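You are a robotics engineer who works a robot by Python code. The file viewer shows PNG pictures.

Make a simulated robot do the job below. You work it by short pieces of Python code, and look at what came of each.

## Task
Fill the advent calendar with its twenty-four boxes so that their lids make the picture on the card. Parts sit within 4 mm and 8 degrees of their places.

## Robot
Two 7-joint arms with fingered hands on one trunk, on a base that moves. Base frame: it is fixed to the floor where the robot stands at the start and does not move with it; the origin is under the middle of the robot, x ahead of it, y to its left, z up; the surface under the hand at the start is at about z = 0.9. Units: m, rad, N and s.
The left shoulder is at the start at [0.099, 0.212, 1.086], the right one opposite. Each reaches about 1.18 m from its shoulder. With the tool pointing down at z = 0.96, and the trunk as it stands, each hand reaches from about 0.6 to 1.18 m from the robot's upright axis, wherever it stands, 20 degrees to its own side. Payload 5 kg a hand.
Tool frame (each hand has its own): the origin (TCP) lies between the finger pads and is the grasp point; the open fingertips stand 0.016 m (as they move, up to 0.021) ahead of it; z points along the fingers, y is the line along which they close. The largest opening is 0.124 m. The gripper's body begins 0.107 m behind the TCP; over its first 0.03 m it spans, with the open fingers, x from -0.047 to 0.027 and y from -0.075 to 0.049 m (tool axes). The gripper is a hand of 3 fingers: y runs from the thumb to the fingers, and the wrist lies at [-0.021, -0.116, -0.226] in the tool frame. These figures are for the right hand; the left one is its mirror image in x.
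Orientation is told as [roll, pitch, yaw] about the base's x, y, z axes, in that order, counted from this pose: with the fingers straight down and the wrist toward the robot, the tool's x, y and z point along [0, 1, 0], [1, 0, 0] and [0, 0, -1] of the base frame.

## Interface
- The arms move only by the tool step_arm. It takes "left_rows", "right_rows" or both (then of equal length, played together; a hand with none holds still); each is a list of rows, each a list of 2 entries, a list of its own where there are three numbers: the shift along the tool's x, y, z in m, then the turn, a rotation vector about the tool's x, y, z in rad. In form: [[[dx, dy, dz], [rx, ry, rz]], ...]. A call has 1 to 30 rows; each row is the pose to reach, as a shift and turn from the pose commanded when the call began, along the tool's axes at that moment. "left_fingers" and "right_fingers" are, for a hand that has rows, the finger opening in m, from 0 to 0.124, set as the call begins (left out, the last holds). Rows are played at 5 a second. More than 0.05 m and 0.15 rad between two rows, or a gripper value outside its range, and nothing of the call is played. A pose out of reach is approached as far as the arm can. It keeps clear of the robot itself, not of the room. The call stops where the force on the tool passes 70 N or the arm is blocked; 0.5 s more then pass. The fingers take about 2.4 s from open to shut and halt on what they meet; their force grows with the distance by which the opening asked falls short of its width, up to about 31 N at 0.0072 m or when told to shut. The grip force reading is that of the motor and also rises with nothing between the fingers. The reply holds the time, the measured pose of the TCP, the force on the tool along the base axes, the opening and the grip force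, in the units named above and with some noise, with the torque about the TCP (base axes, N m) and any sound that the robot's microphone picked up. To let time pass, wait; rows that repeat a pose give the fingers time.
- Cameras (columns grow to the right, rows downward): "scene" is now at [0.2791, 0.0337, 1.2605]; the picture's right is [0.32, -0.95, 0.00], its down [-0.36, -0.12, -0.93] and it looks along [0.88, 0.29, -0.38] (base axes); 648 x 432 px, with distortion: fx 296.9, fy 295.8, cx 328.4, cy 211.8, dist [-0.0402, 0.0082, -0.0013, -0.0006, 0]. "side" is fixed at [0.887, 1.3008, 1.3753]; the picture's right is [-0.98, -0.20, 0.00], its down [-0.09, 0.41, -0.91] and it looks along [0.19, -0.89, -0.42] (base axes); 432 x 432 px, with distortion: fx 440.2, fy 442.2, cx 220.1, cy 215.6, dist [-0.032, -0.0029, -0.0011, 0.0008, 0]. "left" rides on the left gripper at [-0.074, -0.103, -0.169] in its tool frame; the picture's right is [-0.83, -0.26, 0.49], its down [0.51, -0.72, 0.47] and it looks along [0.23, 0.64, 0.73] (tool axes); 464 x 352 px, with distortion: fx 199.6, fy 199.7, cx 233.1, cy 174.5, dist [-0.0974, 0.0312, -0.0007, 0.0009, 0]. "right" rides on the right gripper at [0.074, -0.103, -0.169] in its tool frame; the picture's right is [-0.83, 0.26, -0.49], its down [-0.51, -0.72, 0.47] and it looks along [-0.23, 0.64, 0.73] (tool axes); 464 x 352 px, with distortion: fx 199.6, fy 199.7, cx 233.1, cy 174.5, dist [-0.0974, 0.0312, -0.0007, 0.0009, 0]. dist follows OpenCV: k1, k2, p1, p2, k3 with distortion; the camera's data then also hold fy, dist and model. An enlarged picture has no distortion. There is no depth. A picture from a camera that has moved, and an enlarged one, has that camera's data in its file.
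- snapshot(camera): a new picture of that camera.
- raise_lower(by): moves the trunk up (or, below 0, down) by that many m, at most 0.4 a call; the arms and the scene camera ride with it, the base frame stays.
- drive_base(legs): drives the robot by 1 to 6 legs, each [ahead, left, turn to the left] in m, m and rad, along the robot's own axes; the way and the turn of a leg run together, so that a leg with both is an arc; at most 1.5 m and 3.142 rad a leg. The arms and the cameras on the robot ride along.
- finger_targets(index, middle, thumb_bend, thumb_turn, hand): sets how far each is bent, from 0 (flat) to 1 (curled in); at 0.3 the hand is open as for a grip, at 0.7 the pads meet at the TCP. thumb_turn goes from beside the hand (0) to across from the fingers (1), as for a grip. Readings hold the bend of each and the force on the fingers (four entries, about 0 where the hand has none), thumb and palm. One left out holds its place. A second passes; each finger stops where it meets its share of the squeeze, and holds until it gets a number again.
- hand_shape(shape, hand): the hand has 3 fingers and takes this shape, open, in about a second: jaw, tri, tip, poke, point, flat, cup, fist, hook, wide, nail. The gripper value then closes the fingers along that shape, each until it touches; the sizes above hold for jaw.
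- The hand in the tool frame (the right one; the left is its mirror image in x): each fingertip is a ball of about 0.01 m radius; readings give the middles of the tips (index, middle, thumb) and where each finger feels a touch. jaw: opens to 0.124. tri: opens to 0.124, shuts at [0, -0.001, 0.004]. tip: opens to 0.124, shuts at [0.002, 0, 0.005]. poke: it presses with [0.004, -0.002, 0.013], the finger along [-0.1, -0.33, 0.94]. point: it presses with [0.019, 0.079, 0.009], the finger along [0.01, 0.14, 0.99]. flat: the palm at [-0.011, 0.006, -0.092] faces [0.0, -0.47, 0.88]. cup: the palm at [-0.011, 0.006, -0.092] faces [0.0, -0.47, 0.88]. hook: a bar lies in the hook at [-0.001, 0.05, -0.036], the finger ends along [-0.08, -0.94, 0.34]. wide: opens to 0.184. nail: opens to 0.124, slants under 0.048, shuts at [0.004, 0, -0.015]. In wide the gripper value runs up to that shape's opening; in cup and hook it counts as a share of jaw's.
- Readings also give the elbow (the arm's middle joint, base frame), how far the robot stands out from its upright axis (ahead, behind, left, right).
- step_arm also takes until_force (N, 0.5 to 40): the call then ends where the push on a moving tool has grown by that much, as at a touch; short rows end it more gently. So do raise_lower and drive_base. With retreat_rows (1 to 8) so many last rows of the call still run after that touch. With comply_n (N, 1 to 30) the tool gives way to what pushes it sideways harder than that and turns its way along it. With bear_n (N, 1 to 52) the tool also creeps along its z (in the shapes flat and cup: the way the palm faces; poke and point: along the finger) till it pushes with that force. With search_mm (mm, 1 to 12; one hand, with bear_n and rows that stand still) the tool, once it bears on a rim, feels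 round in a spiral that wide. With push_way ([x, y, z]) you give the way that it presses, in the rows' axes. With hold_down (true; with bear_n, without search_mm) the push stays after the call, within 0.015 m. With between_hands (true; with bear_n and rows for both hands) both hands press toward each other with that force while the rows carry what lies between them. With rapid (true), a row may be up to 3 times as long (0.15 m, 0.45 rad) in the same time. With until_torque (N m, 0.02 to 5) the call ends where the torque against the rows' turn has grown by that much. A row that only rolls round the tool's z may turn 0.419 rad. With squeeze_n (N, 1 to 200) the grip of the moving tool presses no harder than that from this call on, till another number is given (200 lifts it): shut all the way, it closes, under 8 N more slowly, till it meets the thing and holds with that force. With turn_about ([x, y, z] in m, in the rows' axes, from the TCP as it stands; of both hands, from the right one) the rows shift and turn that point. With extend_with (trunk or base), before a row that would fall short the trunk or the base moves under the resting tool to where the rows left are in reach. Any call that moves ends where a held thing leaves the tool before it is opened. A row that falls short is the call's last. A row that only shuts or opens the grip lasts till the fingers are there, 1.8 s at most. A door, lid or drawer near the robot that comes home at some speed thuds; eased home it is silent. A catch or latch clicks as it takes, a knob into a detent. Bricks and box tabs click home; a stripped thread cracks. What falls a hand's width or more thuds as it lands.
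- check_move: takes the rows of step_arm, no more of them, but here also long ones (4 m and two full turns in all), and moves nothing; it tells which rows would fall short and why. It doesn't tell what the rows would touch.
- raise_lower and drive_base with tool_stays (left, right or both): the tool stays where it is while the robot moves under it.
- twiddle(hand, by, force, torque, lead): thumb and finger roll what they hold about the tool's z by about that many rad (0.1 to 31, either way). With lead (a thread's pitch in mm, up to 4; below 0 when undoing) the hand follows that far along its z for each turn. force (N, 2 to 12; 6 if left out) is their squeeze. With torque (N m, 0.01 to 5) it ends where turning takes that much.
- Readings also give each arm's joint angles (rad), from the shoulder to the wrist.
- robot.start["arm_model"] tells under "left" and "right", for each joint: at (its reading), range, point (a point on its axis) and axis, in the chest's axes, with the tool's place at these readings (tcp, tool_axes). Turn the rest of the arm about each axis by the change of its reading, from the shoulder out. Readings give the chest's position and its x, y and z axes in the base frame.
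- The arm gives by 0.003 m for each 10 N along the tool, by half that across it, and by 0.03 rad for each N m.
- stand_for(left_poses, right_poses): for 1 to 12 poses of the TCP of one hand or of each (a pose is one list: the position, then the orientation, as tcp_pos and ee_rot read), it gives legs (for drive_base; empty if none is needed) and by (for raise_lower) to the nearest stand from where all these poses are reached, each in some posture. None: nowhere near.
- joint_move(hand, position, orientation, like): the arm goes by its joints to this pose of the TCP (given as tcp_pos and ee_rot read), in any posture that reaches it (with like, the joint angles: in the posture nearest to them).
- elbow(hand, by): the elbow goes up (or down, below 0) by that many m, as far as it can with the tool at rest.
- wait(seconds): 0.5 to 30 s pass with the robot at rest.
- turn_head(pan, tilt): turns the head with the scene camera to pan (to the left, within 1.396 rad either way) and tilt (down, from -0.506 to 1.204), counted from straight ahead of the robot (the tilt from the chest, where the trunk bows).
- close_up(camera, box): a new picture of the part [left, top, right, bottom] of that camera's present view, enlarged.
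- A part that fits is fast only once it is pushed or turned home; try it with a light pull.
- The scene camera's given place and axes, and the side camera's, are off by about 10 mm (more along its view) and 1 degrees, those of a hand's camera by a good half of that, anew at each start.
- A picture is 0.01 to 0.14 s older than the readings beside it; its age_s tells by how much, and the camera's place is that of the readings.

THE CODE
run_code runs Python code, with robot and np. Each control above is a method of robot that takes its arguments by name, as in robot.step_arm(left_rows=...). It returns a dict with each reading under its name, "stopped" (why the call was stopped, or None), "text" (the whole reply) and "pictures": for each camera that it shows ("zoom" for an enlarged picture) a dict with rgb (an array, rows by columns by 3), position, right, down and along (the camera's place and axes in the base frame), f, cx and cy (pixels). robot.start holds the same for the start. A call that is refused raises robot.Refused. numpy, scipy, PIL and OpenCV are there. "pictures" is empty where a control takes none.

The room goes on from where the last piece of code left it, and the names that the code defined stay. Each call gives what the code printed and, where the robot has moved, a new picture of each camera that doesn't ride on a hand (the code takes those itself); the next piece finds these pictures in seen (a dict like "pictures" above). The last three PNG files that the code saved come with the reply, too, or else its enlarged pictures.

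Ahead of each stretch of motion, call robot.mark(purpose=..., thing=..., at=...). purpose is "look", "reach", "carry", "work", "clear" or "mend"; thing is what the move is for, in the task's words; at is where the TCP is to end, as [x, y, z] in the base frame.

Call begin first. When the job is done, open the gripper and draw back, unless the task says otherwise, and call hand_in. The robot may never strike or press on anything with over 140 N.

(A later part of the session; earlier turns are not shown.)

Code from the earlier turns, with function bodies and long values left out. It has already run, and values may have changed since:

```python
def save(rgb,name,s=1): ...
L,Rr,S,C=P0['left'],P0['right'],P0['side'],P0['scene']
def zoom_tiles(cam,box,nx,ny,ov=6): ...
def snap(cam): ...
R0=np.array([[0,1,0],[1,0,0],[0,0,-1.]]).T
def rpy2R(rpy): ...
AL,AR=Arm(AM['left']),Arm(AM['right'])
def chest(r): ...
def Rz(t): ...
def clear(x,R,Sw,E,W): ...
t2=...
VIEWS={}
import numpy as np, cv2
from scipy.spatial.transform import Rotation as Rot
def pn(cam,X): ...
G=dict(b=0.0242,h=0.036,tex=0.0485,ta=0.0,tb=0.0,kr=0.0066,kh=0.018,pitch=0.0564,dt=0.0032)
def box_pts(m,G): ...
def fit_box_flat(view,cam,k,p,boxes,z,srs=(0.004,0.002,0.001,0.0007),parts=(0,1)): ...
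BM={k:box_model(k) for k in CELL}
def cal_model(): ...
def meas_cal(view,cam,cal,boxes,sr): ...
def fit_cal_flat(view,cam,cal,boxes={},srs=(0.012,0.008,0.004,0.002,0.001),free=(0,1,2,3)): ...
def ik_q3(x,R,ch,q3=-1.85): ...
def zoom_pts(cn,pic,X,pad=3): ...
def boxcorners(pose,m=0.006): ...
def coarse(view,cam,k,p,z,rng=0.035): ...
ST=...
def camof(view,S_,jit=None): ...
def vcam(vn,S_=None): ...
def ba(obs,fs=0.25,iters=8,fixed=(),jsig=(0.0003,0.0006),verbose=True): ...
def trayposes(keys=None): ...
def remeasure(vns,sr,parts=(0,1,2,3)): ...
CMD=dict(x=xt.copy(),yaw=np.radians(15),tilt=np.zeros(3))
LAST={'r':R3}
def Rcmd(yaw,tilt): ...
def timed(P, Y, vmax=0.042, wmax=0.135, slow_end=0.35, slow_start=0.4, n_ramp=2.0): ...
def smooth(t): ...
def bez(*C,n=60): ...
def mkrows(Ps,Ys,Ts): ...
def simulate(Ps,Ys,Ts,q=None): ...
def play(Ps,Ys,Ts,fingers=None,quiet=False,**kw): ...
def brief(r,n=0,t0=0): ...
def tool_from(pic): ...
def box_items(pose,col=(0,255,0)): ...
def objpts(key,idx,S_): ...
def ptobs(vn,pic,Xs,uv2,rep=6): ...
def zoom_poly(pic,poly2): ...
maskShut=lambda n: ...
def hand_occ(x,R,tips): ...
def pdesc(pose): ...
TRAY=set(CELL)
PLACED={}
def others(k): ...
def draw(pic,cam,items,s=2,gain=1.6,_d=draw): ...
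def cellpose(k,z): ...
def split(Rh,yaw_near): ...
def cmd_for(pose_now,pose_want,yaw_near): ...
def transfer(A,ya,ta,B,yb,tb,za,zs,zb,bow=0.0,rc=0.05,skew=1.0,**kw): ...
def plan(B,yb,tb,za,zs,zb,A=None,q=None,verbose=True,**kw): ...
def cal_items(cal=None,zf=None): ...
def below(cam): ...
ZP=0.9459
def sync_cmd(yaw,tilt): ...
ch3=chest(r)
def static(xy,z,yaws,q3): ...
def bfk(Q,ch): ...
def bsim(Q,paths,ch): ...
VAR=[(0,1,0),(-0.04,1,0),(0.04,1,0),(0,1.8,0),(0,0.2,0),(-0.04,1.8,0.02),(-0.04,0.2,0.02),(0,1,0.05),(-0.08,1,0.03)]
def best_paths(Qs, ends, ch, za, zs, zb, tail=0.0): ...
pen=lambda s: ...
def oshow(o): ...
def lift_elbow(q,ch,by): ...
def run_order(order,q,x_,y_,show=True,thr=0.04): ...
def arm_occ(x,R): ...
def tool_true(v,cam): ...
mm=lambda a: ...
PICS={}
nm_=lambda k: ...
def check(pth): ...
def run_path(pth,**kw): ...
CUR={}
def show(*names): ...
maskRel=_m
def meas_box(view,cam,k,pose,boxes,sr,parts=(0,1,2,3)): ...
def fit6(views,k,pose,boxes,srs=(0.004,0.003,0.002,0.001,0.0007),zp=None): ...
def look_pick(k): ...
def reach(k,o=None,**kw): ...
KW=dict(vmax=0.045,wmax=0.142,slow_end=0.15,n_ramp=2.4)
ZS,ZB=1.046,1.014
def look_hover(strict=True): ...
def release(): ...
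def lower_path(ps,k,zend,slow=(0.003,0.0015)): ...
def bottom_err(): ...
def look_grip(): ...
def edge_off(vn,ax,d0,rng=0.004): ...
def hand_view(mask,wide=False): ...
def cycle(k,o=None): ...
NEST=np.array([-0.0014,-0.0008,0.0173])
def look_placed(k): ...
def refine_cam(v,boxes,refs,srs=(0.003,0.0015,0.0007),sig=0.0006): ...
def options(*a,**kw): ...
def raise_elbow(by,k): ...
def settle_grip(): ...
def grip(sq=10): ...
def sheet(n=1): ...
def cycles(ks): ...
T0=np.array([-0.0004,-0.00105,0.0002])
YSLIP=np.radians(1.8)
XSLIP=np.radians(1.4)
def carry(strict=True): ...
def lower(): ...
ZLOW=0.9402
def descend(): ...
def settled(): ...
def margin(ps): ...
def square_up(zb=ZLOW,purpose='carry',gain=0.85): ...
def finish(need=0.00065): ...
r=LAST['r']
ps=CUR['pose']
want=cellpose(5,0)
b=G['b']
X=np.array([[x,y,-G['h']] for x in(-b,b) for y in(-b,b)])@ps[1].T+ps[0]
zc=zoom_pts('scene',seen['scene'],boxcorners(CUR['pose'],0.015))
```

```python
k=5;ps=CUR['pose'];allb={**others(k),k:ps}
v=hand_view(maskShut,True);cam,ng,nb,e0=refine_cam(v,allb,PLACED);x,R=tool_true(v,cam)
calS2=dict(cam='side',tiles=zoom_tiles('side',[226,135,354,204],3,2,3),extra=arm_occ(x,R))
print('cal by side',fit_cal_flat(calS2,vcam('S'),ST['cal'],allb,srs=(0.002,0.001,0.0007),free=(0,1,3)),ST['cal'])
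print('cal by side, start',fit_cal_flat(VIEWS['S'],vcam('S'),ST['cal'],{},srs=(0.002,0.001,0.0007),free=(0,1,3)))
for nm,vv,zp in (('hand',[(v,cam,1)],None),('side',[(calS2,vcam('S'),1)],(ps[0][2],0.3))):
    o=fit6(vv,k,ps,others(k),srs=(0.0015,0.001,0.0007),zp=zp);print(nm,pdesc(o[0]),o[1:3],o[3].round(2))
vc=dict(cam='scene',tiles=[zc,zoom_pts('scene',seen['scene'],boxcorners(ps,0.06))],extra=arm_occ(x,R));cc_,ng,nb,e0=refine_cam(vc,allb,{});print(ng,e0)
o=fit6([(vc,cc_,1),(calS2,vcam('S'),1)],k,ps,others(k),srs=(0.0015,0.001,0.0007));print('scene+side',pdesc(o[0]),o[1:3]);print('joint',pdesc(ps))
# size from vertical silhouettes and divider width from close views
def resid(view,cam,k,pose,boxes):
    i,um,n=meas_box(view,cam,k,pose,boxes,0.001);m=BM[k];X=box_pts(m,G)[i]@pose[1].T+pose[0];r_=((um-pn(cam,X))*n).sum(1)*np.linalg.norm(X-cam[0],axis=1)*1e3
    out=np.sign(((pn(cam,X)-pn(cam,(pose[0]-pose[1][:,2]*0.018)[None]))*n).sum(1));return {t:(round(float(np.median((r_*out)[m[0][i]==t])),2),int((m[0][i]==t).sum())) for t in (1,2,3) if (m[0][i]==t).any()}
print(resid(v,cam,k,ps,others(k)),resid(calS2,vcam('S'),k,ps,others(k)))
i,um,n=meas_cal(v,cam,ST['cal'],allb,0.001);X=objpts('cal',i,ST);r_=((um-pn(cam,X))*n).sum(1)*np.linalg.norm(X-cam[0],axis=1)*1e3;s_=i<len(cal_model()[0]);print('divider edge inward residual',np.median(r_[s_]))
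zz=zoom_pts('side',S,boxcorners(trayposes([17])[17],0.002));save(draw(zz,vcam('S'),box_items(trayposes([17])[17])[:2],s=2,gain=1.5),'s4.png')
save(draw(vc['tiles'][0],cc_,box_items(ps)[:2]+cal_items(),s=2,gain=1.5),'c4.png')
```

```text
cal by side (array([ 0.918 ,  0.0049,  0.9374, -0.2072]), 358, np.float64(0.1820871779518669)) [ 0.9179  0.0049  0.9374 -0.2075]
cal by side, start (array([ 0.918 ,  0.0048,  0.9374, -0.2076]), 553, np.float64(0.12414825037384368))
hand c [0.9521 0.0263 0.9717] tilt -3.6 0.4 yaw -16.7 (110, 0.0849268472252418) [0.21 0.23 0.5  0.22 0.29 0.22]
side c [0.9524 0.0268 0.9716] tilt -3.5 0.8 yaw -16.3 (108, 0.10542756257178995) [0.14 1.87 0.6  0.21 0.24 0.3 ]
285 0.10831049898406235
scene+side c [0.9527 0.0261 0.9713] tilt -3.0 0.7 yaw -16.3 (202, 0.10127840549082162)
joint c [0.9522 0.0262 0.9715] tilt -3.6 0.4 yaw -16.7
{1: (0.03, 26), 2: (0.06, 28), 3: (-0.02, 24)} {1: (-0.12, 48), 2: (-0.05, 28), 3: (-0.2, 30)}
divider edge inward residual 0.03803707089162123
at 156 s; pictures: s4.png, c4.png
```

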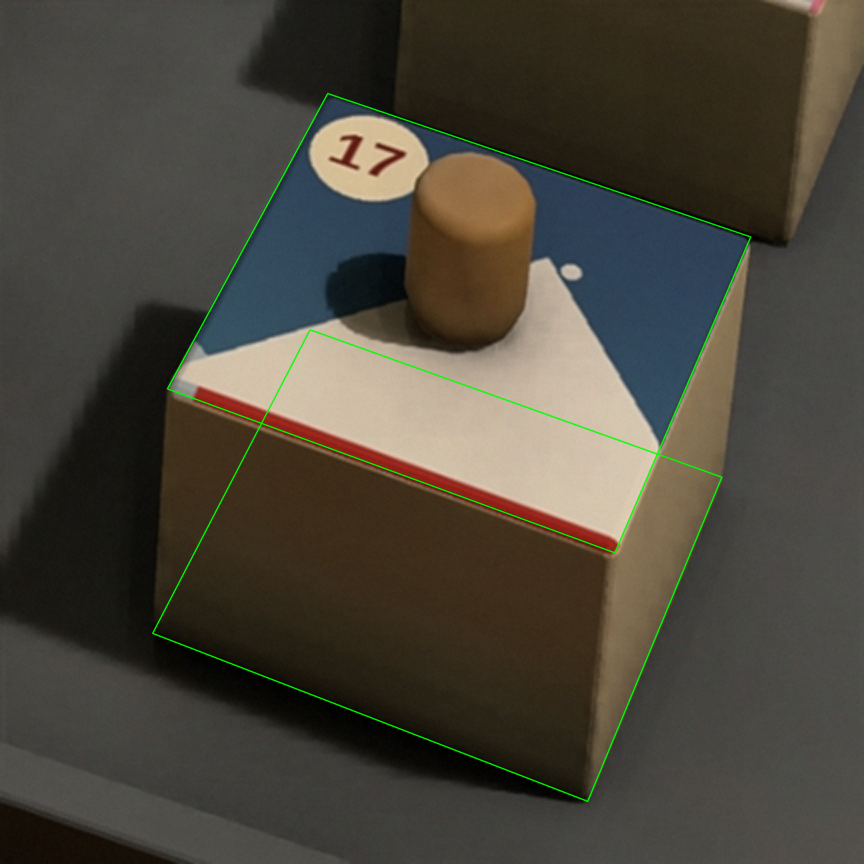

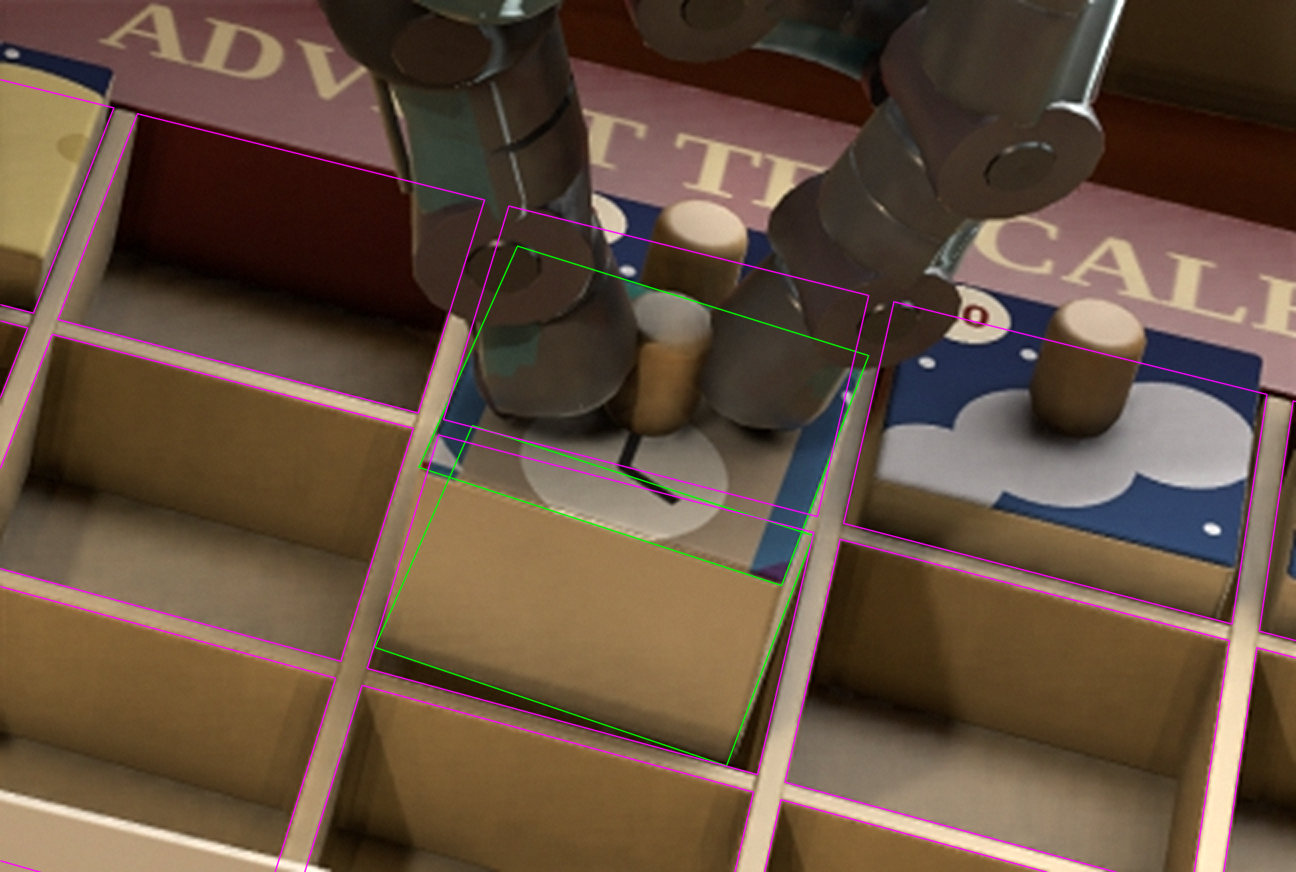

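```python
T0=np.array([-0.0004,-0.00115,0.0002]);BIAS=np.array([0.0003,0.0003,0.0002]);PHI=np.radians(5.0);ZC0=0.0152
def tpose(k,s,phi,u,zc):
    c,Rc_=cellpose(k,ST['cal'][2]);sv=np.array([s[0],s[1],0.]);R=Rc_@Rot.from_rotvec(np.cross([0,0,1],sv)*phi).as_matrix();n=R[:,2]
    Pb=c+Rc_@sv*u+(np.array([0,0,zc]) if zc>0 else n*zc/n[2]);return Pb+n*G['h'],R
def bsim(Q,paths,ch):
    n=len(paths);m=max(len(p[0]) for p in paths);pad=lambda a:np.concatenate([a,np.repeat(a[-1:],m-len(a),0)])
    X=np.array([pad(p[0]) for p in paths]);Tt=Rot.from_rotvec(np.array([pad(p[2]) for p in paths]).reshape(-1,3)).as_matrix().reshape(n,m,3,3);Rt=Rz(np.array([pad(p[1]) for p in paths]))@Tt@R0
    Q=np.array(np.broadcast_to(Q,(n,7)));O=np.empty((n,m,4))
    for j in range(m):
        for g in (0.34,0.5,1,1):
            x,R,P,A=bfk(Q,ch);J=np.concatenate([np.cross(A,x[:,None]-P),A],2).transpose(0,2,1);E=Rt[:,j]@R.transpose(0,2,1)
            e=np.c_[X[:,j]-x,0.5*np.stack([E[:,2,1]-E[:,1,2],E[:,0,2]-E[:,2,0],E[:,1,0]-E[:,0,1]],1)]*g
            Q=Q+(J.transpose(0,2,1)@np.linalg.solve(J@J.transpose(0,2,1)+1e-4*np.eye(6),e[...,None]))[...,0]
        c1,c2=clear(x,R,P[:,1],P[:,3],P[:,5]);O[:,j]=np.stack([c1,c2+0.015,(Q[:,3]-0.3)*0.15,np.minimum(Q-AL.rng[:,0],AL.rng[:,1]-Q).min(1)*0.2],1)
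    return Q,O
def best_paths(Qs,ends,ch,za,zs,zb,tail=0.0):
    paths=[];QQ=[]
    for q,e in zip(Qs,ends):
        for bow,skew,dz in VAR: paths.append(transfer(*e,za,zs+dz,zb,bow=bow,skew=skew,**KW));QQ.append(q)
    ext=[(np.r_[p[0],p[0][-1:]-[0,0,tail*.55],p[0][-1:]-[0,0,tail]],np.r_[p[1],p[1][-1:],p[1][-1:]],np.r_[p[2],p[2][-1:],p[2][-1:]*0]) for p in paths]
    Q,O=bsim(np.array(QQ),ext,ch);out=[];nv=len(VAR)
    for i in range(len(ends)):
        c=[]
        for j in range(nv):
            t=i*nv+j;sc=O[t].min();c.append(len(paths[t][0])*0.2+pen(sc)+pen(O[t,2:].min())*0.5+0.1*(j>0)+0.9*(len(paths[t][0])>30))
        j=int(np.argmin(c));t=i*nv+j;out.append(dict(cost=c[j],path=paths[t],q=Q[t],O=O[t].min(0),var=VAR[j]))
    return out
def settled():
    ps=CUR['pose'];return (ps[0]+Rcmd(CMD['yaw'],CMD['tilt'])@BIAS-(CUR['ttrack']-T0)*np.array([0.55,0.75,0.6]),ps[1])
def look_hover(strict=False):
    k=CUR['k'];r=LAST['r'];v=hand_view(maskShut,True);x,R=tool_from(v['tiles'][0]);pb=(x+R@CUR['inhand'][0],R@CUR['inhand'][1])
    cam,ng,nb,e0=refine_cam(v,{**others(k),k:pb},PLACED,srs=(0.003,0.0015,0.0007));x,R=tool_true(v,cam);pb=(x+R@CUR['inhand'][0],R@CUR['inhand'][1])
    zs=zoom_pts('side',S,boxcorners(pb,0.03));vs=dict(cam='side',tiles=[zs],extra=arm_occ(x,R));cs=vcam('S');zp=(pb[0][2]-0.0002,0.5);res=[]
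    for dy,d in ((0,[0,0,0]),(6,[0,.002,0]),(-6,[0,-.002,0]),(0,[.003,0,0]),(0,[-.003,0,0])):
        res.append(fit6([(v,cam,1),(vs,cs,0.3)],k,(pb[0]+R@np.array(d),Rz(np.radians(dy))@pb[1]),others(k),srs=(0.003,0.002,0.001,0.0007),zp=zp))
    pj,nj,ej,_=max(res,key=lambda o:o[1])
    ps,n,e,sd=fit6([(v,cam,1),(vs,cs,0.4)],k,pj,others(k),srs=(0.001,0.0007),zp=zp);p1,n,e,sd=fit6([(v,cam,1)],k,ps,others(k),srs=(0.0007,),zp=(ps[0][2],1.0));want=CUR['want']
    CUR['pose']=ps;dr=np.degrees(Rot.from_matrix(ps[1]@want[1].T).as_rotvec());slip=R.T@(ps[0]-pb[0]);sr_=R.T@np.degrees(Rot.from_matrix(ps[1]@pb[1].T).as_rotvec());CUR['inhand']=(R.T@(ps[0]-x),R.T@ps[1])
    PICS['hover']=draw(v['tiles'][0],cam,box_items(ps)[:2]+cal_items(),s=1,gain=1.5);PICS['side']=draw(zs,cs,box_items(ps)[:2],s=1,gain=1.5)
    print('  hover: off',mm(ps[0]-want[0]),dr.round(1),'slip(tool)',mm(slip),sr_.round(1),'n',n,nj,'e %.2f'%e,'| grid',ng,nb,'%.2f'%e0,'track',mm(x-CMD['x']),'f',r['left_finger forces'][4])
    CUR['ttrack']=x-CMD['x'];CUR['err']=(ps[0]-want[0],dr)
    assert n>33 and ng+nb>40 and e0<0.3 and r['left_finger forces'][4]>3 and np.linalg.norm(p1[0]-ps[0])<0.0012
def insert_path():
    k,s=CUR['k'],CUR['s'];ps=settled();zf=ZP-0.0002-G['h']-ST['cal'][2];z0=ps[0][2]-ps[1][2,2]*G['h']-ST['cal'][2];big=abs(CUR['err'][1]).max()>3.0
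    pre=[(z0-.0015,-.0016,1),(0.5*z0+.003,-.0016,1),(0.0055,-.0016,1)] if not big else [(z0-.0005,-.0016,1),(z0-.002,-.0016,1),(0.5*z0+.0025,-.0016,1),(0.0055,-.0016,1)]
    if z0<0.009: pre=[(z0-.0005,-.0016,1),(0.5*z0+.0015,-.0016,1)]
    seq=pre+[(.0031,-.0016,1),(.0021,-.0010,1),(.0017,.0005,1),(.0010,.0012,1),(-.0015,.0012,1),(-.0055,.0011,.95),(-.0102,.0008,.72),(-.015,.0004,.42),(-.0197,.0001,.14),(-.0235,0,0),(zf+.0012,0,0),(zf,0,0)]
    out=[cmd_for(ps,tpose(k,s,PHI*f,u,zc),CMD['yaw']) for zc,u,f in seq];P,Y,T=[np.array(a) for a in zip(*out)]
    if big: P[0,:2]=0.4*CMD['x'][:2]+0.6*P[0,:2];Y[0]=0.4*CMD['yaw']+0.6*Y[0];T[0]=0.4*CMD['tilt']+0.6*T[0]
    return P,Y,T
def insert():
    k=CUR['k'];pth=insert_path();robot.mark(purpose='carry',thing=nm_(k),at=pth[0][-1].tolist());check(pth)
    r=play(*pth,until_force=5,quiet=True)
    if r['stopped']:
        i=int(np.argmin(abs(pth[0][:,2]-r['left_tcp_pos'][2])));y,t=(pth[1][i],pth[2][i]) if i>=len(pth[0])-3 else split(rpy2R(r['left_ee_rot']),CMD['yaw']);xs,_=sync_cmd(y,t);CMD.update(x=xs,yaw=float(y),tilt=np.array(t))
    x,R=tool_from(snap('left'));short=0.5*(x[2]+r['left_tcp_pos'][2])-pth[0][-1][2];print('  inserted: short by %.1f'%(short*1e3),'F',r['left_ft_force'],[l for l in r['text'].split('\n') if 'sound' in l or 'hear' in l],end=' ')
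    assert short<0.003,'not down'
def retilt(s,zc=0.0085):
    k=CUR['k'];CUR['s']=s;CUR['want']=tpose(k,s,PHI,-0.0016,zc);x1,y1,t1_=cmd_for(settled(),CUR['want'],CMD['yaw'])
    f=np.r_[0,smooth(np.arange(1,4)/3)];Ps=np.c_[CMD['x'][:2]+(x1-CMD['x'])[:2]*f[:,None],np.r_[CMD['x'][2]+0.7*(x1[2]-CMD['x'][2]),[x1[2]]*3]]
    pth=(Ps,CMD['yaw']+(y1-CMD['yaw'])*f,CMD['tilt']+(t1_-CMD['tilt'])*f[:,None]);print(simulate(*pth)[1].min(0))
    robot.mark(purpose='mend',thing=nm_(k),at=x1.tolist());r=run_path(pth,quiet=True);assert r['stopped'] is None
try: retilt((-1,1));look_hover()
finally: show('hover','side')
pth=insert_path();print(np.c_[mm(pth[0]-CMD['x']),np.degrees(pth[1]).round(1),np.degrees(pth[2][:,:2]).round(1)])
```

```text
[  0.0929   0.1145   0.7657 100.8233]
  hover: off [-0.2  1.6 -1.4] [ 0.3  2.7 -0.6] slip(tool) [-0.3 -0.2  0.3] [ 0.7 -2.5  0.1] n 111 272 e 0.08 | grid 446 476 0.10 track [ 0.3 -0.  -0.6] f 9.0
[[ -0.6  -0.4  -0.6 -75.2   2.2  -9. ]
 [ -0.6  -0.4  -2.2 -75.2   2.2  -9. ]
 [ -0.6  -0.4  -4.3 -75.2   2.2  -9. ]
 [ -1.1   0.3  -5.3 -75.2   2.2  -9. ]
 [ -2.2   2.1  -5.7 -75.2   2.2  -9. ]
 [ -2.8   2.9  -6.4 -75.2   2.2  -9. ]
 [ -2.7   2.8  -8.9 -75.2   2.2  -9. ]
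 [ -2.2   2.  -12.9 -75.2   2.1  -8.6]
 [ -1.    0.2 -17.4 -75.2   1.5  -7.1]
 [  0.3  -1.8 -22.1 -75.2   0.9  -5.1]
 [  1.3  -3.3 -26.8 -75.2   0.3  -3.2]
 [  1.7  -3.9 -30.6 -75.1  -0.1  -2.3]
 [  1.7  -3.9 -32.9 -75.1  -0.1  -2.3]
 [  1.7  -3.9 -34.1 -75.1  -0.1  -2.3]]
at 158 s; pictures: scene, side, steps.png
```

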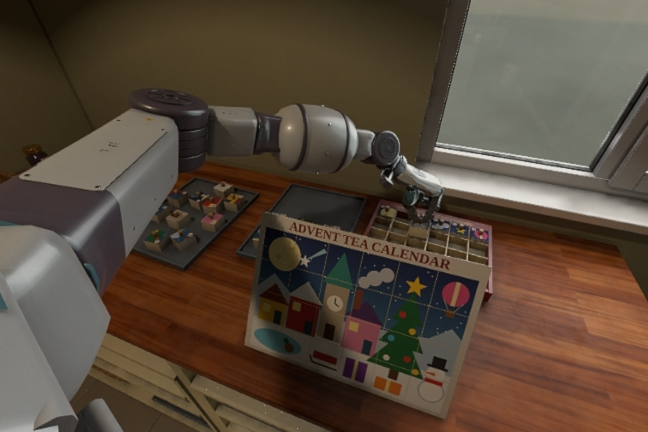

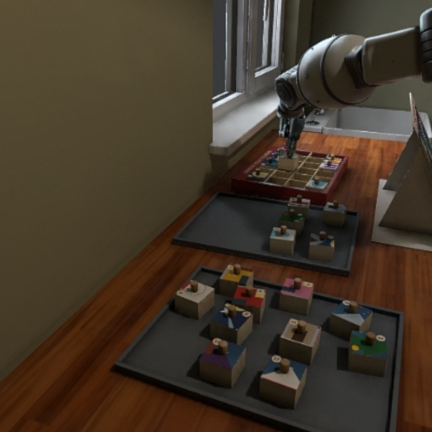

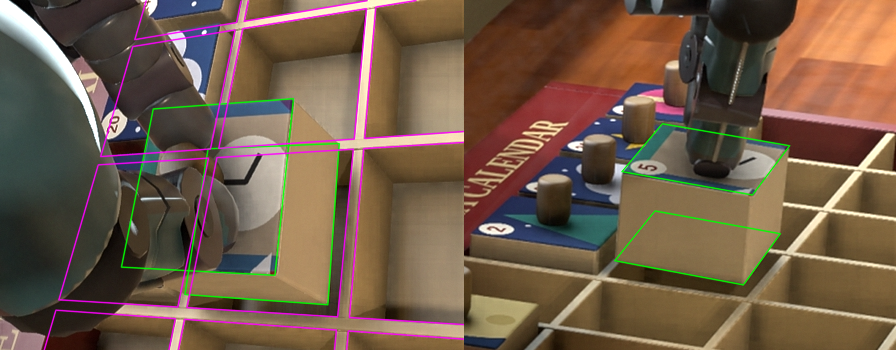

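```python
try: insert();release()
finally: show('hover','placed')
```

```text
inserted: short by -1.0 F [-0.2, -0.6, 0.1] [] released: w 0.0279 t 162.5
  placed: off [ 0.1 -1.4] yaw -0.2 n 63 141 e 0.07 | dz 0.0 | grid 394 573 0.11 track [ 0.5 -1.2 -0.1]
at 163 s; pictures: scene, side, steps.png
```

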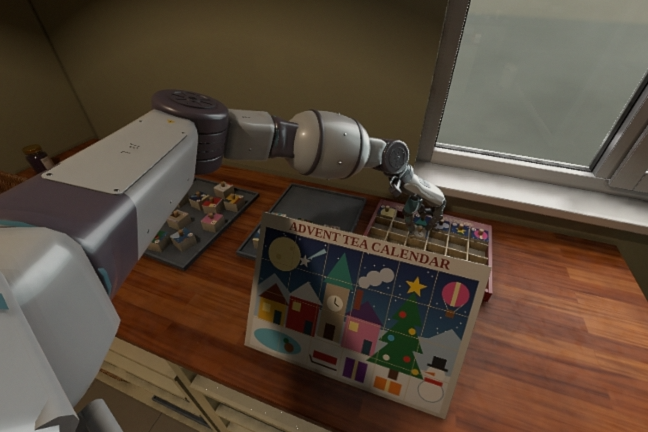

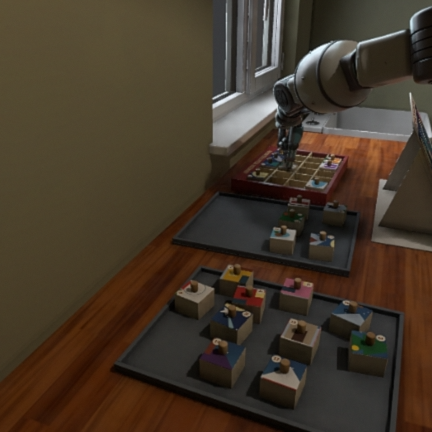

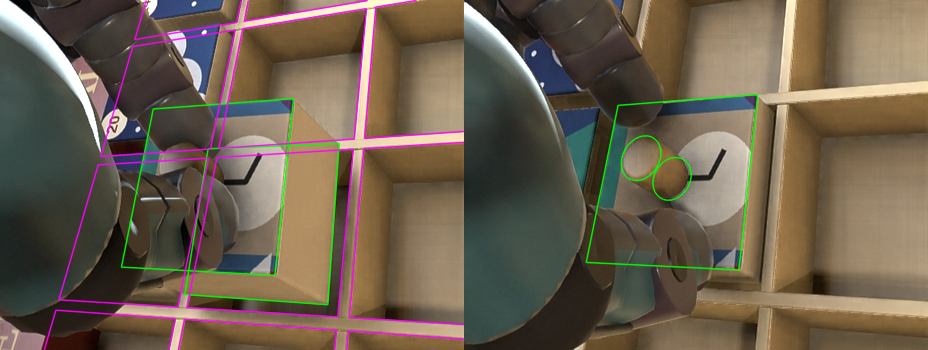

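```python
def carry(strict=False):
    k=CUR['k'];r=LAST['r'];Rc_=Rcmd(CMD['yaw'],CMD['tilt'])
    CUR['inhand']=(CUR['inhand'][0]+[0,0.0002,0.0004],Rot.from_rotvec([XSLIP,0,-YSLIP]).as_matrix()@CUR['inhand'][1])
    ps=(CMD['x']+Rc_@(CUR['inhand'][0]+BIAS),Rc_@CUR['inhand'][1]);SS=[(1,1),(1,-1),(-1,1),(-1,-1)];ends=[]
    for s in SS:
        B,yb,tb=cmd_for(ps,tpose(k,s,PHI,-0.0016,ZC0),CUR['o']['yq']);ends.append((CMD['x'],CMD['yaw'],CMD['tilt'],B-T0,yb,tb))
    os_=best_paths([np.array(r['left_joint angles'])]*4,ends,chest(r),1.002,ZS+0.002,ZB+0.003,tail=0.042)
    j=int(np.argmin([o['cost']-5*min(o['O'].min(),0.08) for o in os_]));o=os_[j];CUR['s']=SS[j];CUR['want']=tpose(k,SS[j],PHI,-0.0016,ZC0);B=ends[j][3]
    print('  carry: yaw %.0f'%np.degrees(ends[j][4]),SS[j],'rows',len(o['path'][0]),o['var'],(o['O']*1e3).round(),end=' ');assert o['O'][0]>0.03 and o['O'].min()>0.02,'tight'
    robot.mark(purpose='carry',thing=nm_(k),at=B.tolist());TRAY.discard(k)
    r=run_path(o['path'],quiet=True);assert r['stopped'] is None
    print('q3 %.2f'%(r['left_joint angles'][2]));look_hover()
def finish():
    e,dr=CUR['err'];assert abs(e).max()<0.005 and abs(dr).max()<7,'off'
    insert();release()
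cycles([1])
```

```text
box  1 (1, 0) pick -160 place   12 rows 17 27 [ 97 123 153  58] [ 56 103 154  56] q3 -1.70 -1.78 cost 9.3
  at knob: track [-0.7 -2.9 -0.8] camfix [ 1.  -0.7  0.3] lid in tool [-4.  -2.7 16.5] vs map [0.2 0.1] n 73 393 e 0.11 Fz 0.1 q3 -1.68 [-0.001, 0.0235, 0.0044] [0.0001, -0.0246, 0.0033]
  gripped: f 8.5 8.6 w 0.0092 lid in tool [-1.3 -1.4 16.9] turned -3.2 n 80 e 0.18 Fz -0.2 t 168.0
  carry: yaw 11 (1, 1) rows 27 (0, 1, 0) [ 59. 100. 154.  55.] q3 -1.80
  hover: off [-0.3  0.3 -0.3] [-0.2 -0.6 -0. ] slip(tool) [-0.4  0.   0.2] [-0.3  0.   0.2] n 88 202 e 0.05 | grid 280 515 0.10 track [-0.7 -0.  -0.2] f 8.6
  inserted: short by -0.5 F [-0.3, 0.2, 0.1] [] released: w 0.0262 t 178.8
  placed: off [-0.5  1.1] yaw 1.1 n 36 105 e 0.08 | dz -0.1 | grid 236 454 0.09 track [-0.7  0.4  0.1]
at 179 s; pictures: scene, side, steps.png
```

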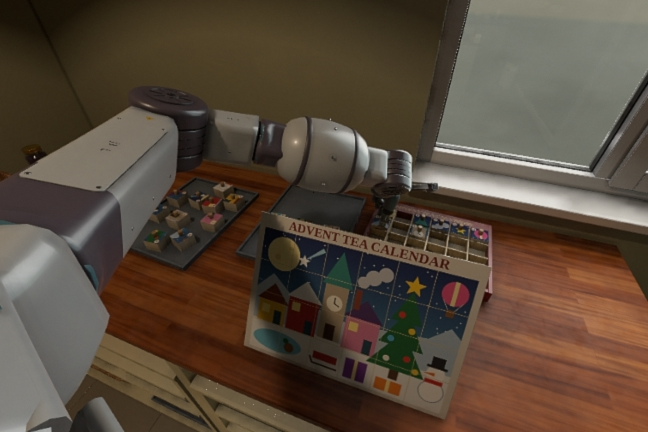

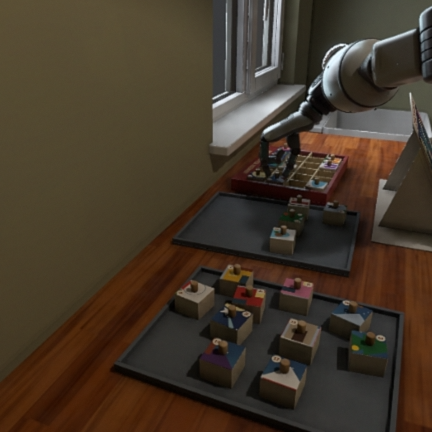

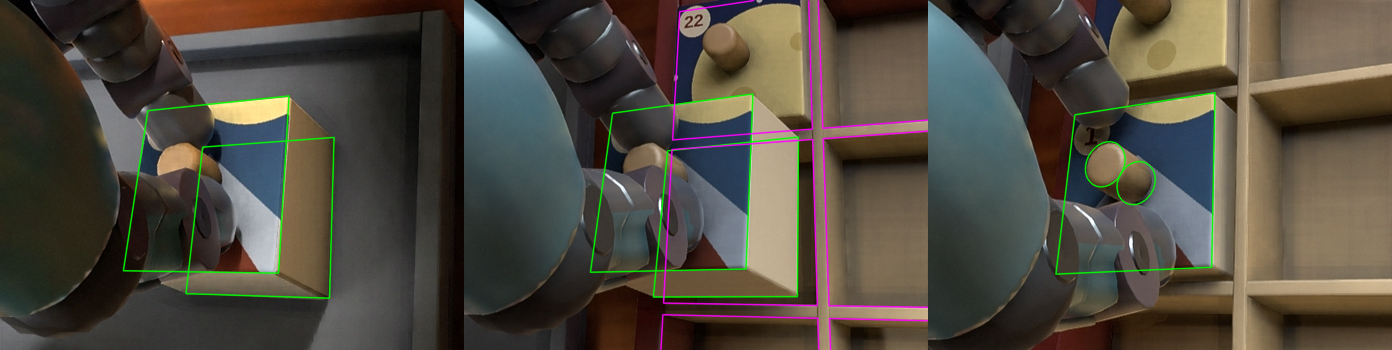

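```python
TD=[(-77,.3,-2.2,1),(-52,.2,-2.1,1),(-63,1.1,-.1,1),(-62,-.4,-.3,1),(30,-1.2,-.7,0),(-63,0,-.8,1),(-61,-.7,-1,1),(-64,-.6,-.5,1),(-66,-.2,-1.2,1),(-60,1,.1,0),(-58,-.5,-1.4,1),(-56,.1,-1.1,1),(-80,1.3,-1.2,0),(-84,.9,-1.5,1),(-89,.4,-.4,1),(-89,-.1,-1,1),(-90,-1.1,-.1,0),(-92,-1.6,-1.1,1),(-93,-1.2,-1.3,1),(-110,.1,.6,0),(-100,-1.1,-1.1,1),(-105,.3,-1.5,1),(-105,-.3,-.7,1),(-110,1.4,-1.3,0),(64,-1.9,-1.6,1),(65,-1.7,-1,1),(30,-1.6,-.5,0),(-72,-1.2,-1.3,1),(-72,.2,-2.2,1),(-82,-.3,-.9,1),(-80,.3,-1.9,1),(-75,.3,0,1),(-75,.5,-1.2,1),(-160,-.7,-2.9,0),(11,-.7,0,1),(11,-.7,.4,1)]
def fitT():
    A=[];b=[]
    for y,tx,ty,c in TD:
        y=np.radians(y);A+=[[1,0,-np.sin(y),np.cos(y),1-c,0],[0,1,np.cos(y),np.sin(y),0,1-c]];b+=[tx,ty]
    A=np.array(A);p=np.linalg.solve(A.T@A+np.diag([0,0,.5,.5,2,2]),A.T@b);return p,np.std((A@p-b).reshape(-1,2),0)
TP,sd=fitT();print(TP,sd)
def Tof(y,cal=1): return np.r_[(TP[:2]+(1-cal)*TP[4:]+TP[2]*np.array([-np.sin(y),np.cos(y)])+TP[3]*np.array([np.cos(y),np.sin(y)]))*1e-3,0.0002 if cal else -0.0003]
def settled():
    ps=CUR['pose'];return (ps[0]+Rcmd(CMD['yaw'],CMD['tilt'])@BIAS-(CUR['ttrack']-Tof(CMD['yaw']))*np.array([0.5,0.6,0.6]),ps[1])
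_carry=carry
def carry(strict=False):
    global T0,TP
    T0=Tof(CUR['o']['yq']);_carry();TD.append((np.degrees(CMD['yaw']),*(CUR['ttrack'][:2]*1e3),1));TP=fitT()[0]
def reach(k,o=None,**kw):
    r=LAST['r'];o=o or options(k,np.array(r['left_joint angles']),CMD['x'],CMD['yaw'],chest(r),CMD['tilt'])[0];oshow(o)
    assert min(o['a']['O'][0],o['b']['O'][0])>0.034 and min(o['a']['O'].min(),o['b']['O'].min())>0.028,'tight'
    CUR.clear();CUR.update(k=k,o=o);P,Y,T=o['a']['path'];n=len(P);pth=(P-Tof(o['yp'],0)*smooth(np.arange(1,n+1)/(n-2))[:,None],Y,T)
    robot.mark(purpose='reach',thing=nm_(k),at=pth[0][-1].tolist())
    r=run_path(pth,quiet=True,**kw);assert r['stopped'] is None
    look_pick(k)
def look_pick(k):
    r=LAST['r'];v=hand_view(maskRel,True);tp=trayposes(TRAY);p0=tp[k]
    cam,ng,nb,e0=refine_cam(v,{**tp,**PLACED},tp,srs=(0.004,0.002,0.0008),sig=0.0003);x,R=tool_true(v,cam)
    p,n2,e2=fit_box_flat(v,cam,k,ST[('t',k)],others(k),ST['zl'][0],srs=(0.002,0.001,0.0007),parts=(0,1,2,3))
    pf=(np.r_[p[:2],ST['zl'][0]],Rz(p[2]));CUR.update(pose=pf,rel=R.T@(pf[0]-x));PICS['pick']=draw(v['tiles'][0],cam,box_items(pf)[:1]+box_items(pf)[2:],s=1,gain=2)
    print('  at knob: track',mm(x-CMD['x']),'lid in tool',mm(CUR['rel']),'vs map',mm(pf[0]-p0[0])[:2],'n',n2,nb,'e %.2f'%e2,'Fz',r['left_ft_force'][2],'q3 %.2f'%r['left_joint angles'][2])
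    TD.append((np.degrees(CMD['yaw']),*((x-CMD['x'])[:2]*1e3),0))
    assert n2>25 and abs(CUR['rel']-NEST).max()<0.004
cycles([7,13])
```

```text
[-0.872  -1.2929  0.8274 -0.0519  0.2847  0.3485] [0.6857 0.6895]
box  7 (2, 0) pick  -40 place   48 rows 17 18 [ 62 105 128 118] [ 51 176 130  57] q3 -1.87 -1.79 cost 7.5
  at knob: track [0.6 0.3 0.5] lid in tool [-2.4 -0.9 18.1] vs map [ 0.1 -0.2] n 64 448 e 0.06 Fz -1.0 q3 -1.89
  gripped: f 9.0 8.9 w 0.0099 lid in tool [-2.5 -2.3 17.9] turned -9.9 n 57 e 0.06 Fz 0.3 t 184.5
  carry: yaw 54 (1, 1) rows 18 (0, 1, 0) [ 61. 175. 130.  56.] q3 -1.77
  hover: off [ 0.6 -0.4  0.8] [ 0.4 -0.3  4.7] slip(tool) [-1.5 -0.3 -1.2] [-0.2 -0.3 -4.9] n 79 205 e 0.05 | grid 265 507 0.10 track [-2.2  0.3 -0.4] f 8.8
  inserted: short by 0.8 F [-0.2, -0.4, -0.6] [] released: w 0.026 t 193.7
  placed: off [1.5 0.6] yaw 0.2 n 43 98 e 0.08 | dz 0.1 | grid 237 430 0.10 track [-1.5  0.3 -0.5]
box 13 (2, 2) pick  -50 place   44 rows 20 23 [ 55 178 131  60] [ 53 173 133  52] q3 -2.16 -1.78 cost 9.3
  at knob: track [ 0.1  2.6 -0.2] lid in tool [-3.1  1.5 17.4] vs map [0.1 0. ] n 58 487 e 0.04 Fz 0.0 q3 -2.13
  gripped: f 9.6 9.8 w 0.0063 lid in tool [-0.6 -1.1 17.2] turned -3.7 n 82 e 0.14 Fz -0.3 t 199.9
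  carry: yaw 44 (1, 1) rows 23 (0, 1, 0) [ 55. 163. 134.  57.] q3 -1.74
  hover: off [-0.3 -0.8 -0.5] [0.1 0.5 1.7] slip(tool) [-0.7 -0.6 -0.3] [ 0.4  0.2 -1.9] n 74 212 e 0.05 | grid 314 805 0.10 track [-2.   0.  -0.9] f 4.5
  inserted: short by -0.4 F [-0.9, 0.6, 0.0] [] released: w 0.027 t 210.1
  placed: off [-0.7 -0.1] yaw -1.2 n 33 110 e 0.08 | dz 0.2 | grid 258 747 0.13 track [-2.2 -0.2 -0.3]
at 210 s; pictures: scene, side, steps.png
```

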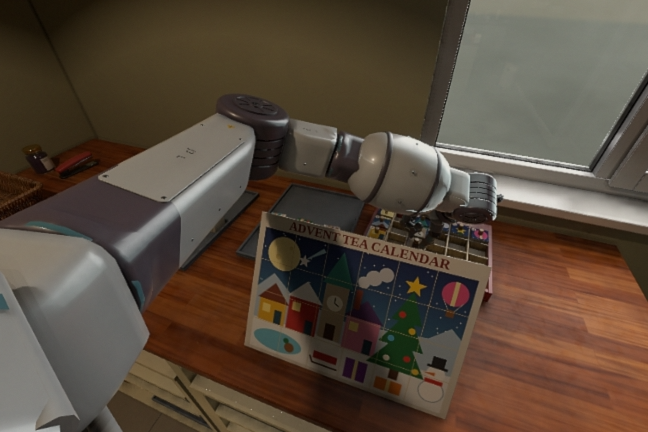

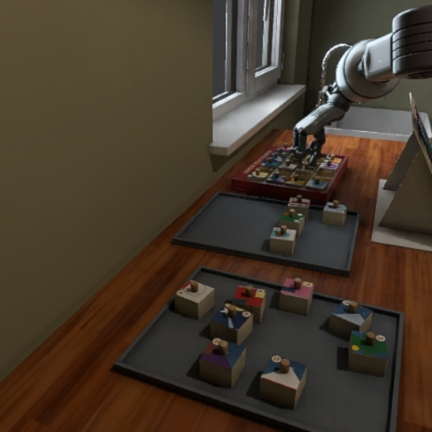

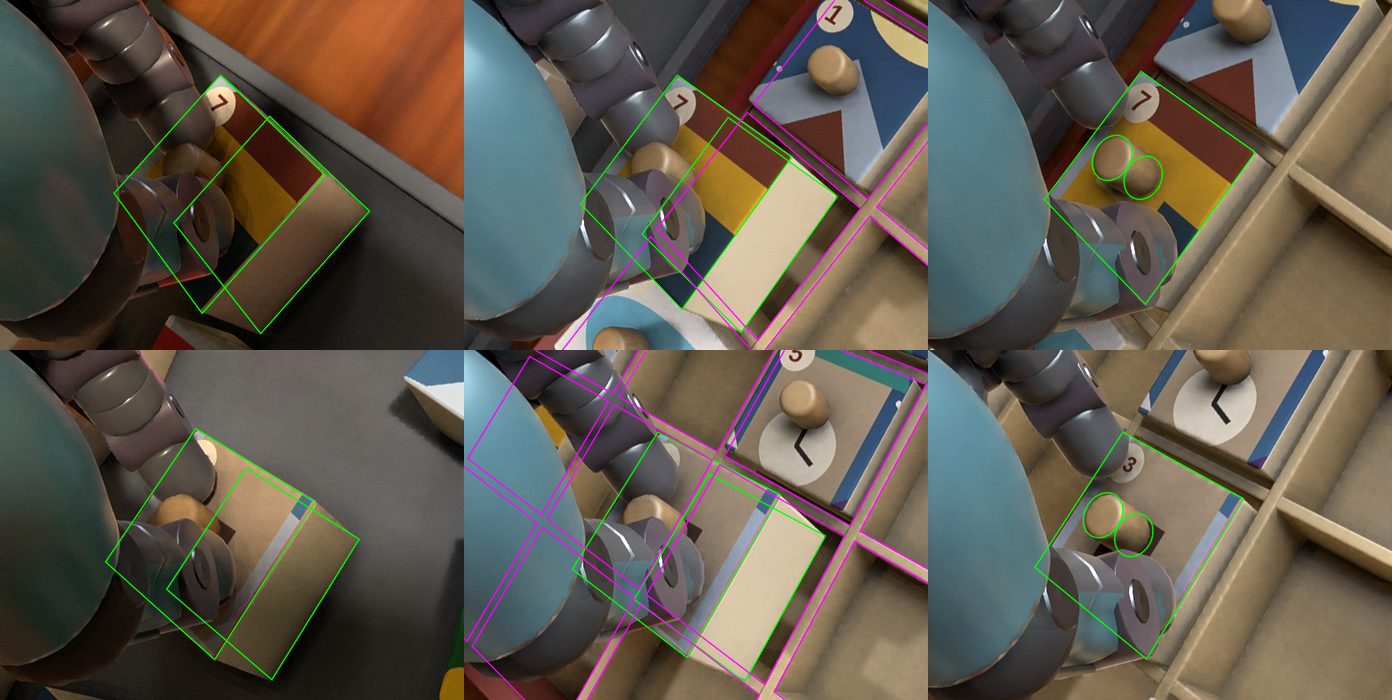

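```python
NEST=np.array([-0.0010,-0.0008,0.0172]);T2=np.array([0.0002,0.0015,0.0003])
TD=[t for t in TD if not (t[3]==0 and t[2]>0.25)];TP=fitT()[0];print(TP)
def reach(k,o=None,**kw):
    r=LAST['r'];o=o or options(k,np.array(r['left_joint angles']),CMD['x'],CMD['yaw'],chest(r),CMD['tilt'])[0];oshow(o)
    assert min(o['a']['O'][0],o['b']['O'][0])>0.034 and min(o['a']['O'].min(),o['b']['O'].min())>0.028,'tight'
    CUR.clear();CUR.update(k=k,o=o);P,Y,T=o['a']['path'];n=len(P);off=Tof(o['yp'],0)+(T2 if k in t2 else 0);pth=(P-off*smooth(np.arange(1,n+1)/(n-2))[:,None],Y,T)
    robot.mark(purpose='reach',thing=nm_(k),at=pth[0][-1].tolist())
    r=run_path(pth,quiet=True,**kw);assert r['stopped'] is None
    look_pick(k)
    if k in t2: TD.pop()
def grip(sq=11):
    k=CUR['k'];d=CUR['rel']-NEST;d=np.where(abs(d)>np.array([0.0009,0.002,0.0008]),d*0.7,0);x1=CMD['x']+Rcmd(CMD['yaw'],CMD['tilt'])@d;CUR['rel']=CUR['rel']-d
    robot.mark(purpose='reach',thing=nm_(k),at=x1.tolist());n=6 if abs(d).max()>0 else 4
    r=play([x1]*n,[CMD['yaw']]*n,[CMD['tilt']]*n,fingers=0.0,squeeze_n=sq,quiet=True);assert r['stopped'] is None
    settle_grip();look_grip()
q=np.array(LAST['r']['left_joint angles'])
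for by,order in ((0,[17,19,8,14,9,15,23,4,11,21,3,18]),(0.05,[17,14,19,8,9,15,23,4,11,21,3,18])):
    q1=lift_elbow(q,ch3,by) if by else q;print(by,q1.round(2));print(run_order(order,q1,CMD['x'],CMD['yaw'],thr=0.04)[0])
```

```text
[-1.043  -1.202   0.9762  0.0918  0.36    0.1116]
0 [ 1.62  0.59 -1.81  1.54  0.94 -1.68  2.23]
      box 17 (1, 1) pick  -40 place   54 rows 25 24 [ 60 171  95  59] [ 65 119  98  51] q3 -2.23 -1.76 cost 10.6
E0.05 box 19 (3, 1) pick  -20 place   64 rows 16 17 [ 73 120 158  64] [ 58 155 201  49] q3 -2.25 -2.03 cost 9.9
      box  8 (3, 2) pick  -30 place   54 rows 18 17 [ 52 219 202  52] [ 55 219 200  52] q3 -2.31 -2.06 cost 7.3
      box 14 (1, 3) pick  -20 place   73 rows 26 26 [ 63 158  84  33] [102 114  86  34] q3 -2.40 -2.02 cost 16.5
      box  9 (3, 5) pick   40 place   50 rows 23 26 [109 114 107  55] [ 45 143 133  54] q3 -2.27 -2.00 cost 10.6
      box 15 (2, 4) pick    0 place  -89 rows 18 18 [ 53 192 163  53] [ 63 183 159  54] q3 -2.30 -1.93 cost 7.4
      box 23 (2, 5) pick   80 place   -9 rows 27 18 [ 44 187 161  35] [ 52 166 185  37] q3 -2.31 -2.18 cost 14.7
      box  4 (2, 1) pick  120 place  -68 rows 25 30 [ 76 131 113  48] [ 77 124 115  46] q3 -2.33 -2.16 cost 12.8
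      box 11 (2, 3) pick -130 place   48 rows 19 29 [ 84 171  90  67] [ 67 155  92  59] q3 -1.96 -1.93 cost 9.7
      box 21 (0, 1) pick  110 place  -60 rows 24 28 [ 74 136 102  53] [ 97  55 104  71] q3 -2.01 -1.84 cost 10.6
      box  3 (1, 4) pick   90 place  -97 rows 25 30 [ 66  57 140  71] [ 49 127 115  62] q3 -2.08 -1.68 cost 12.3
      box 18 (1, 5) pick -130 place  -22 rows 24 26 [ 57 127 117  71] [ 58 110 133  64] q3 -1.73 -1.74 cost 10.7
133.20159552884894
0.05 [ 1.76  0.55 -2.02  1.54  1.08 -1.57  2.3 ]
      box 17 (1, 1) pick  -20 place   74 rows 24 24 [ 59 171 126  48] [ 89 106 128  44] q3 -2.32 -1.93 cost 10.9
      box 14 (1, 3) pick  -20 place   73 rows 23 26 [ 82 106  84  51] [ 86 114  86  39] q3 -2.28 -1.93 cost 11.9
      box 19 (3, 1) pick  -30 place   54 rows 19 17 [ 68 114 107  47] [ 52 153 210  62] q3 -2.25 -2.06 cost 8.0
      box  8 (3, 2) pick  -30 place   54 rows 16 17 [ 52 219 212  51] [ 55 219 200  51] q3 -2.31 -2.06 cost 7.0
      box  9 (3, 5) pick   40 place   50 rows 22 26 [ 63 143 131  59] [ 45 143 133  54] q3 -2.27 -2.01 cost 10.4
      box 15 (2, 4) pick    0 place  -89 rows 18 18 [ 54 192 163  52] [ 63 183 159  53] q3 -2.31 -1.93 cost 7.4
      box 23 (2, 5) pick   80 place   -9 rows 27 18 [ 35 187 161  39] [ 43 166 185  40] q3 -2.20 -2.11 cost 13.7
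      box  4 (2, 1) pick  100 place  -88 rows 25 30 [ 71 156 140  59] [ 87 156 142  59] q3 -2.27 -1.97 cost 11.0
      box 11 (2, 3) pick   10 place -172 rows 19 29 [ 69 179 173  56] [80 82 66 62] q3 -2.29 -1.98 cost 9.6
      box 21 (0, 1) pick   70 place -100 rows 37 28 [88 82 69 64] [59 57 79 66] q3 -2.24 -1.75 cost 15.5
      box  3 (1, 4) pick   60 place -127 rows 26 30 [67 57 82 77] [50 72 61 83] q3 -2.18 -1.73 cost 12.2
      box 18 (1, 5) pick -130 place  -22 rows 24 26 [58 72 64 71] [ 72 110 133  63] q3 -1.87 -1.82 cost 10.3
127.8730486390608
at 210 s; pictures: none, as the robot has not moved
```

```python
raise_elbow(0.045,17)
cycles([17,14])
```

```text
rows 0 dt 1.1 stop None tcp [0.8974, 0.0403, 0.9635] [-0.003, -0.029, 0.736] F [-0.4, -0.1, -0.4] w 0.0271 0.1 q [ 1.74  0.55 -1.99  1.54  1.06 -1.58  2.29] sw 109 card 0.063 wall 0.156
  cmd shift [-0.3 -0.1 -0.4] [0.4 0.4 0.4] [0.1, 0.0, 0.0, 0.1, 0.1, 0.0]
box 17 (1, 1) pick  -20 place   74 rows 24 24 [ 55 172 125  50] [ 88 106 127  42] q3 -2.32 -1.91 cost 11.2
  at knob: track [0.5 1.5 0.1] lid in tool [-1.5 -1.2 17.3] vs map [ 0.  -0.1] n 69 556 e 0.04 Fz 0.4 q3 -2.33
  gripped: f 9.5 9.6 w 0.0111 lid in tool [-1.3  1.1 17.1] turned -2.1 n 66 e 0.13 Fz -1.5 t 218.4
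  carry: yaw 73 (-1, 1) rows 24 (0, 1, 0) [ 93. 111. 127.  56.] q3 -1.90
  hover: off [ 1.8  0.5 -0.7] [ 0.9 -0.3  0.5] slip(tool) [-0.8  0.5 -0.7] [-1.1  0.  -0.2] n 71 188 e 0.07 | grid 223 662 0.09 track [-1.2 -0.3 -1.5] f 9.7
  inserted: short by -0.4 F [-0.4, 1.2, -0.8] [] released: w 0.0275 t 228.6
  placed: off [-0.6 -0.7] yaw -1.3 n 27 95 e 0.03 | dz -0.3 | grid 145 500 0.10 track [-2.  -0.5 -0.7]
box 14 (1, 3) pick  -20 place   73 rows 23 26 [ 80 110  83  51] [ 85 114  85  39] q3 -2.27 -1.92 cost 12.0
  at knob: track [ 0.9  1.8 -1.2] lid in tool [-1.9 -1.3 16. ] vs map [ 0.2 -0.1] n 60 414 e 0.05 Fz 1.3 q3 -2.07
  gripped: f 8.5 8.7 w 0.0103 lid in tool [-2.2 -0.9 16.7] turned -4.3 n 62 e 0.09 Fz 0.6 t 235.8
  carry: yaw 74 (-1, 1) rows 26 (-0.04, 1, 0) [ 61. 115.  87.  35.] q3 -1.74
  hover: off [1.2 0.2 2. ] [-1.3  0.8  0.7] slip(tool) [-0.8  0.6 -0. ] [ 1.3  0.4 -0.7] n 77 196 e 0.06 | grid 270 886 0.12 track [-1.8 -0.6  1.9] f 9.2
rows 15 dt 3.7 stop stopped in row 15 (left hand): the force on the tool changed by as much as was asked; the commanded pose now lies on the row's line, as far along as the tool got tcp [0.9373, -0.0267, 0.9638] [-0.001, -0.05, 1.271] F [-0.5, -0.1, 0.5] w 0.0103 11.3 q [ 1.6   0.27 -1.8   0.97  1.18 -1.83  2.45] sw 100 card 0.060 wall 0.103
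  inserted: short by 0.8 F [-0.5, -0.1, 0.5] [] released: w 0.0256 t 246.5
  placed: off [-0.7 -1.1] yaw 0.0 n 24 70 e 0.03 | dz 0.1 | grid 183 831 0.12 track [-2.  -1.4  0.2]
at 246 s; pictures: scene, side, steps.png
```

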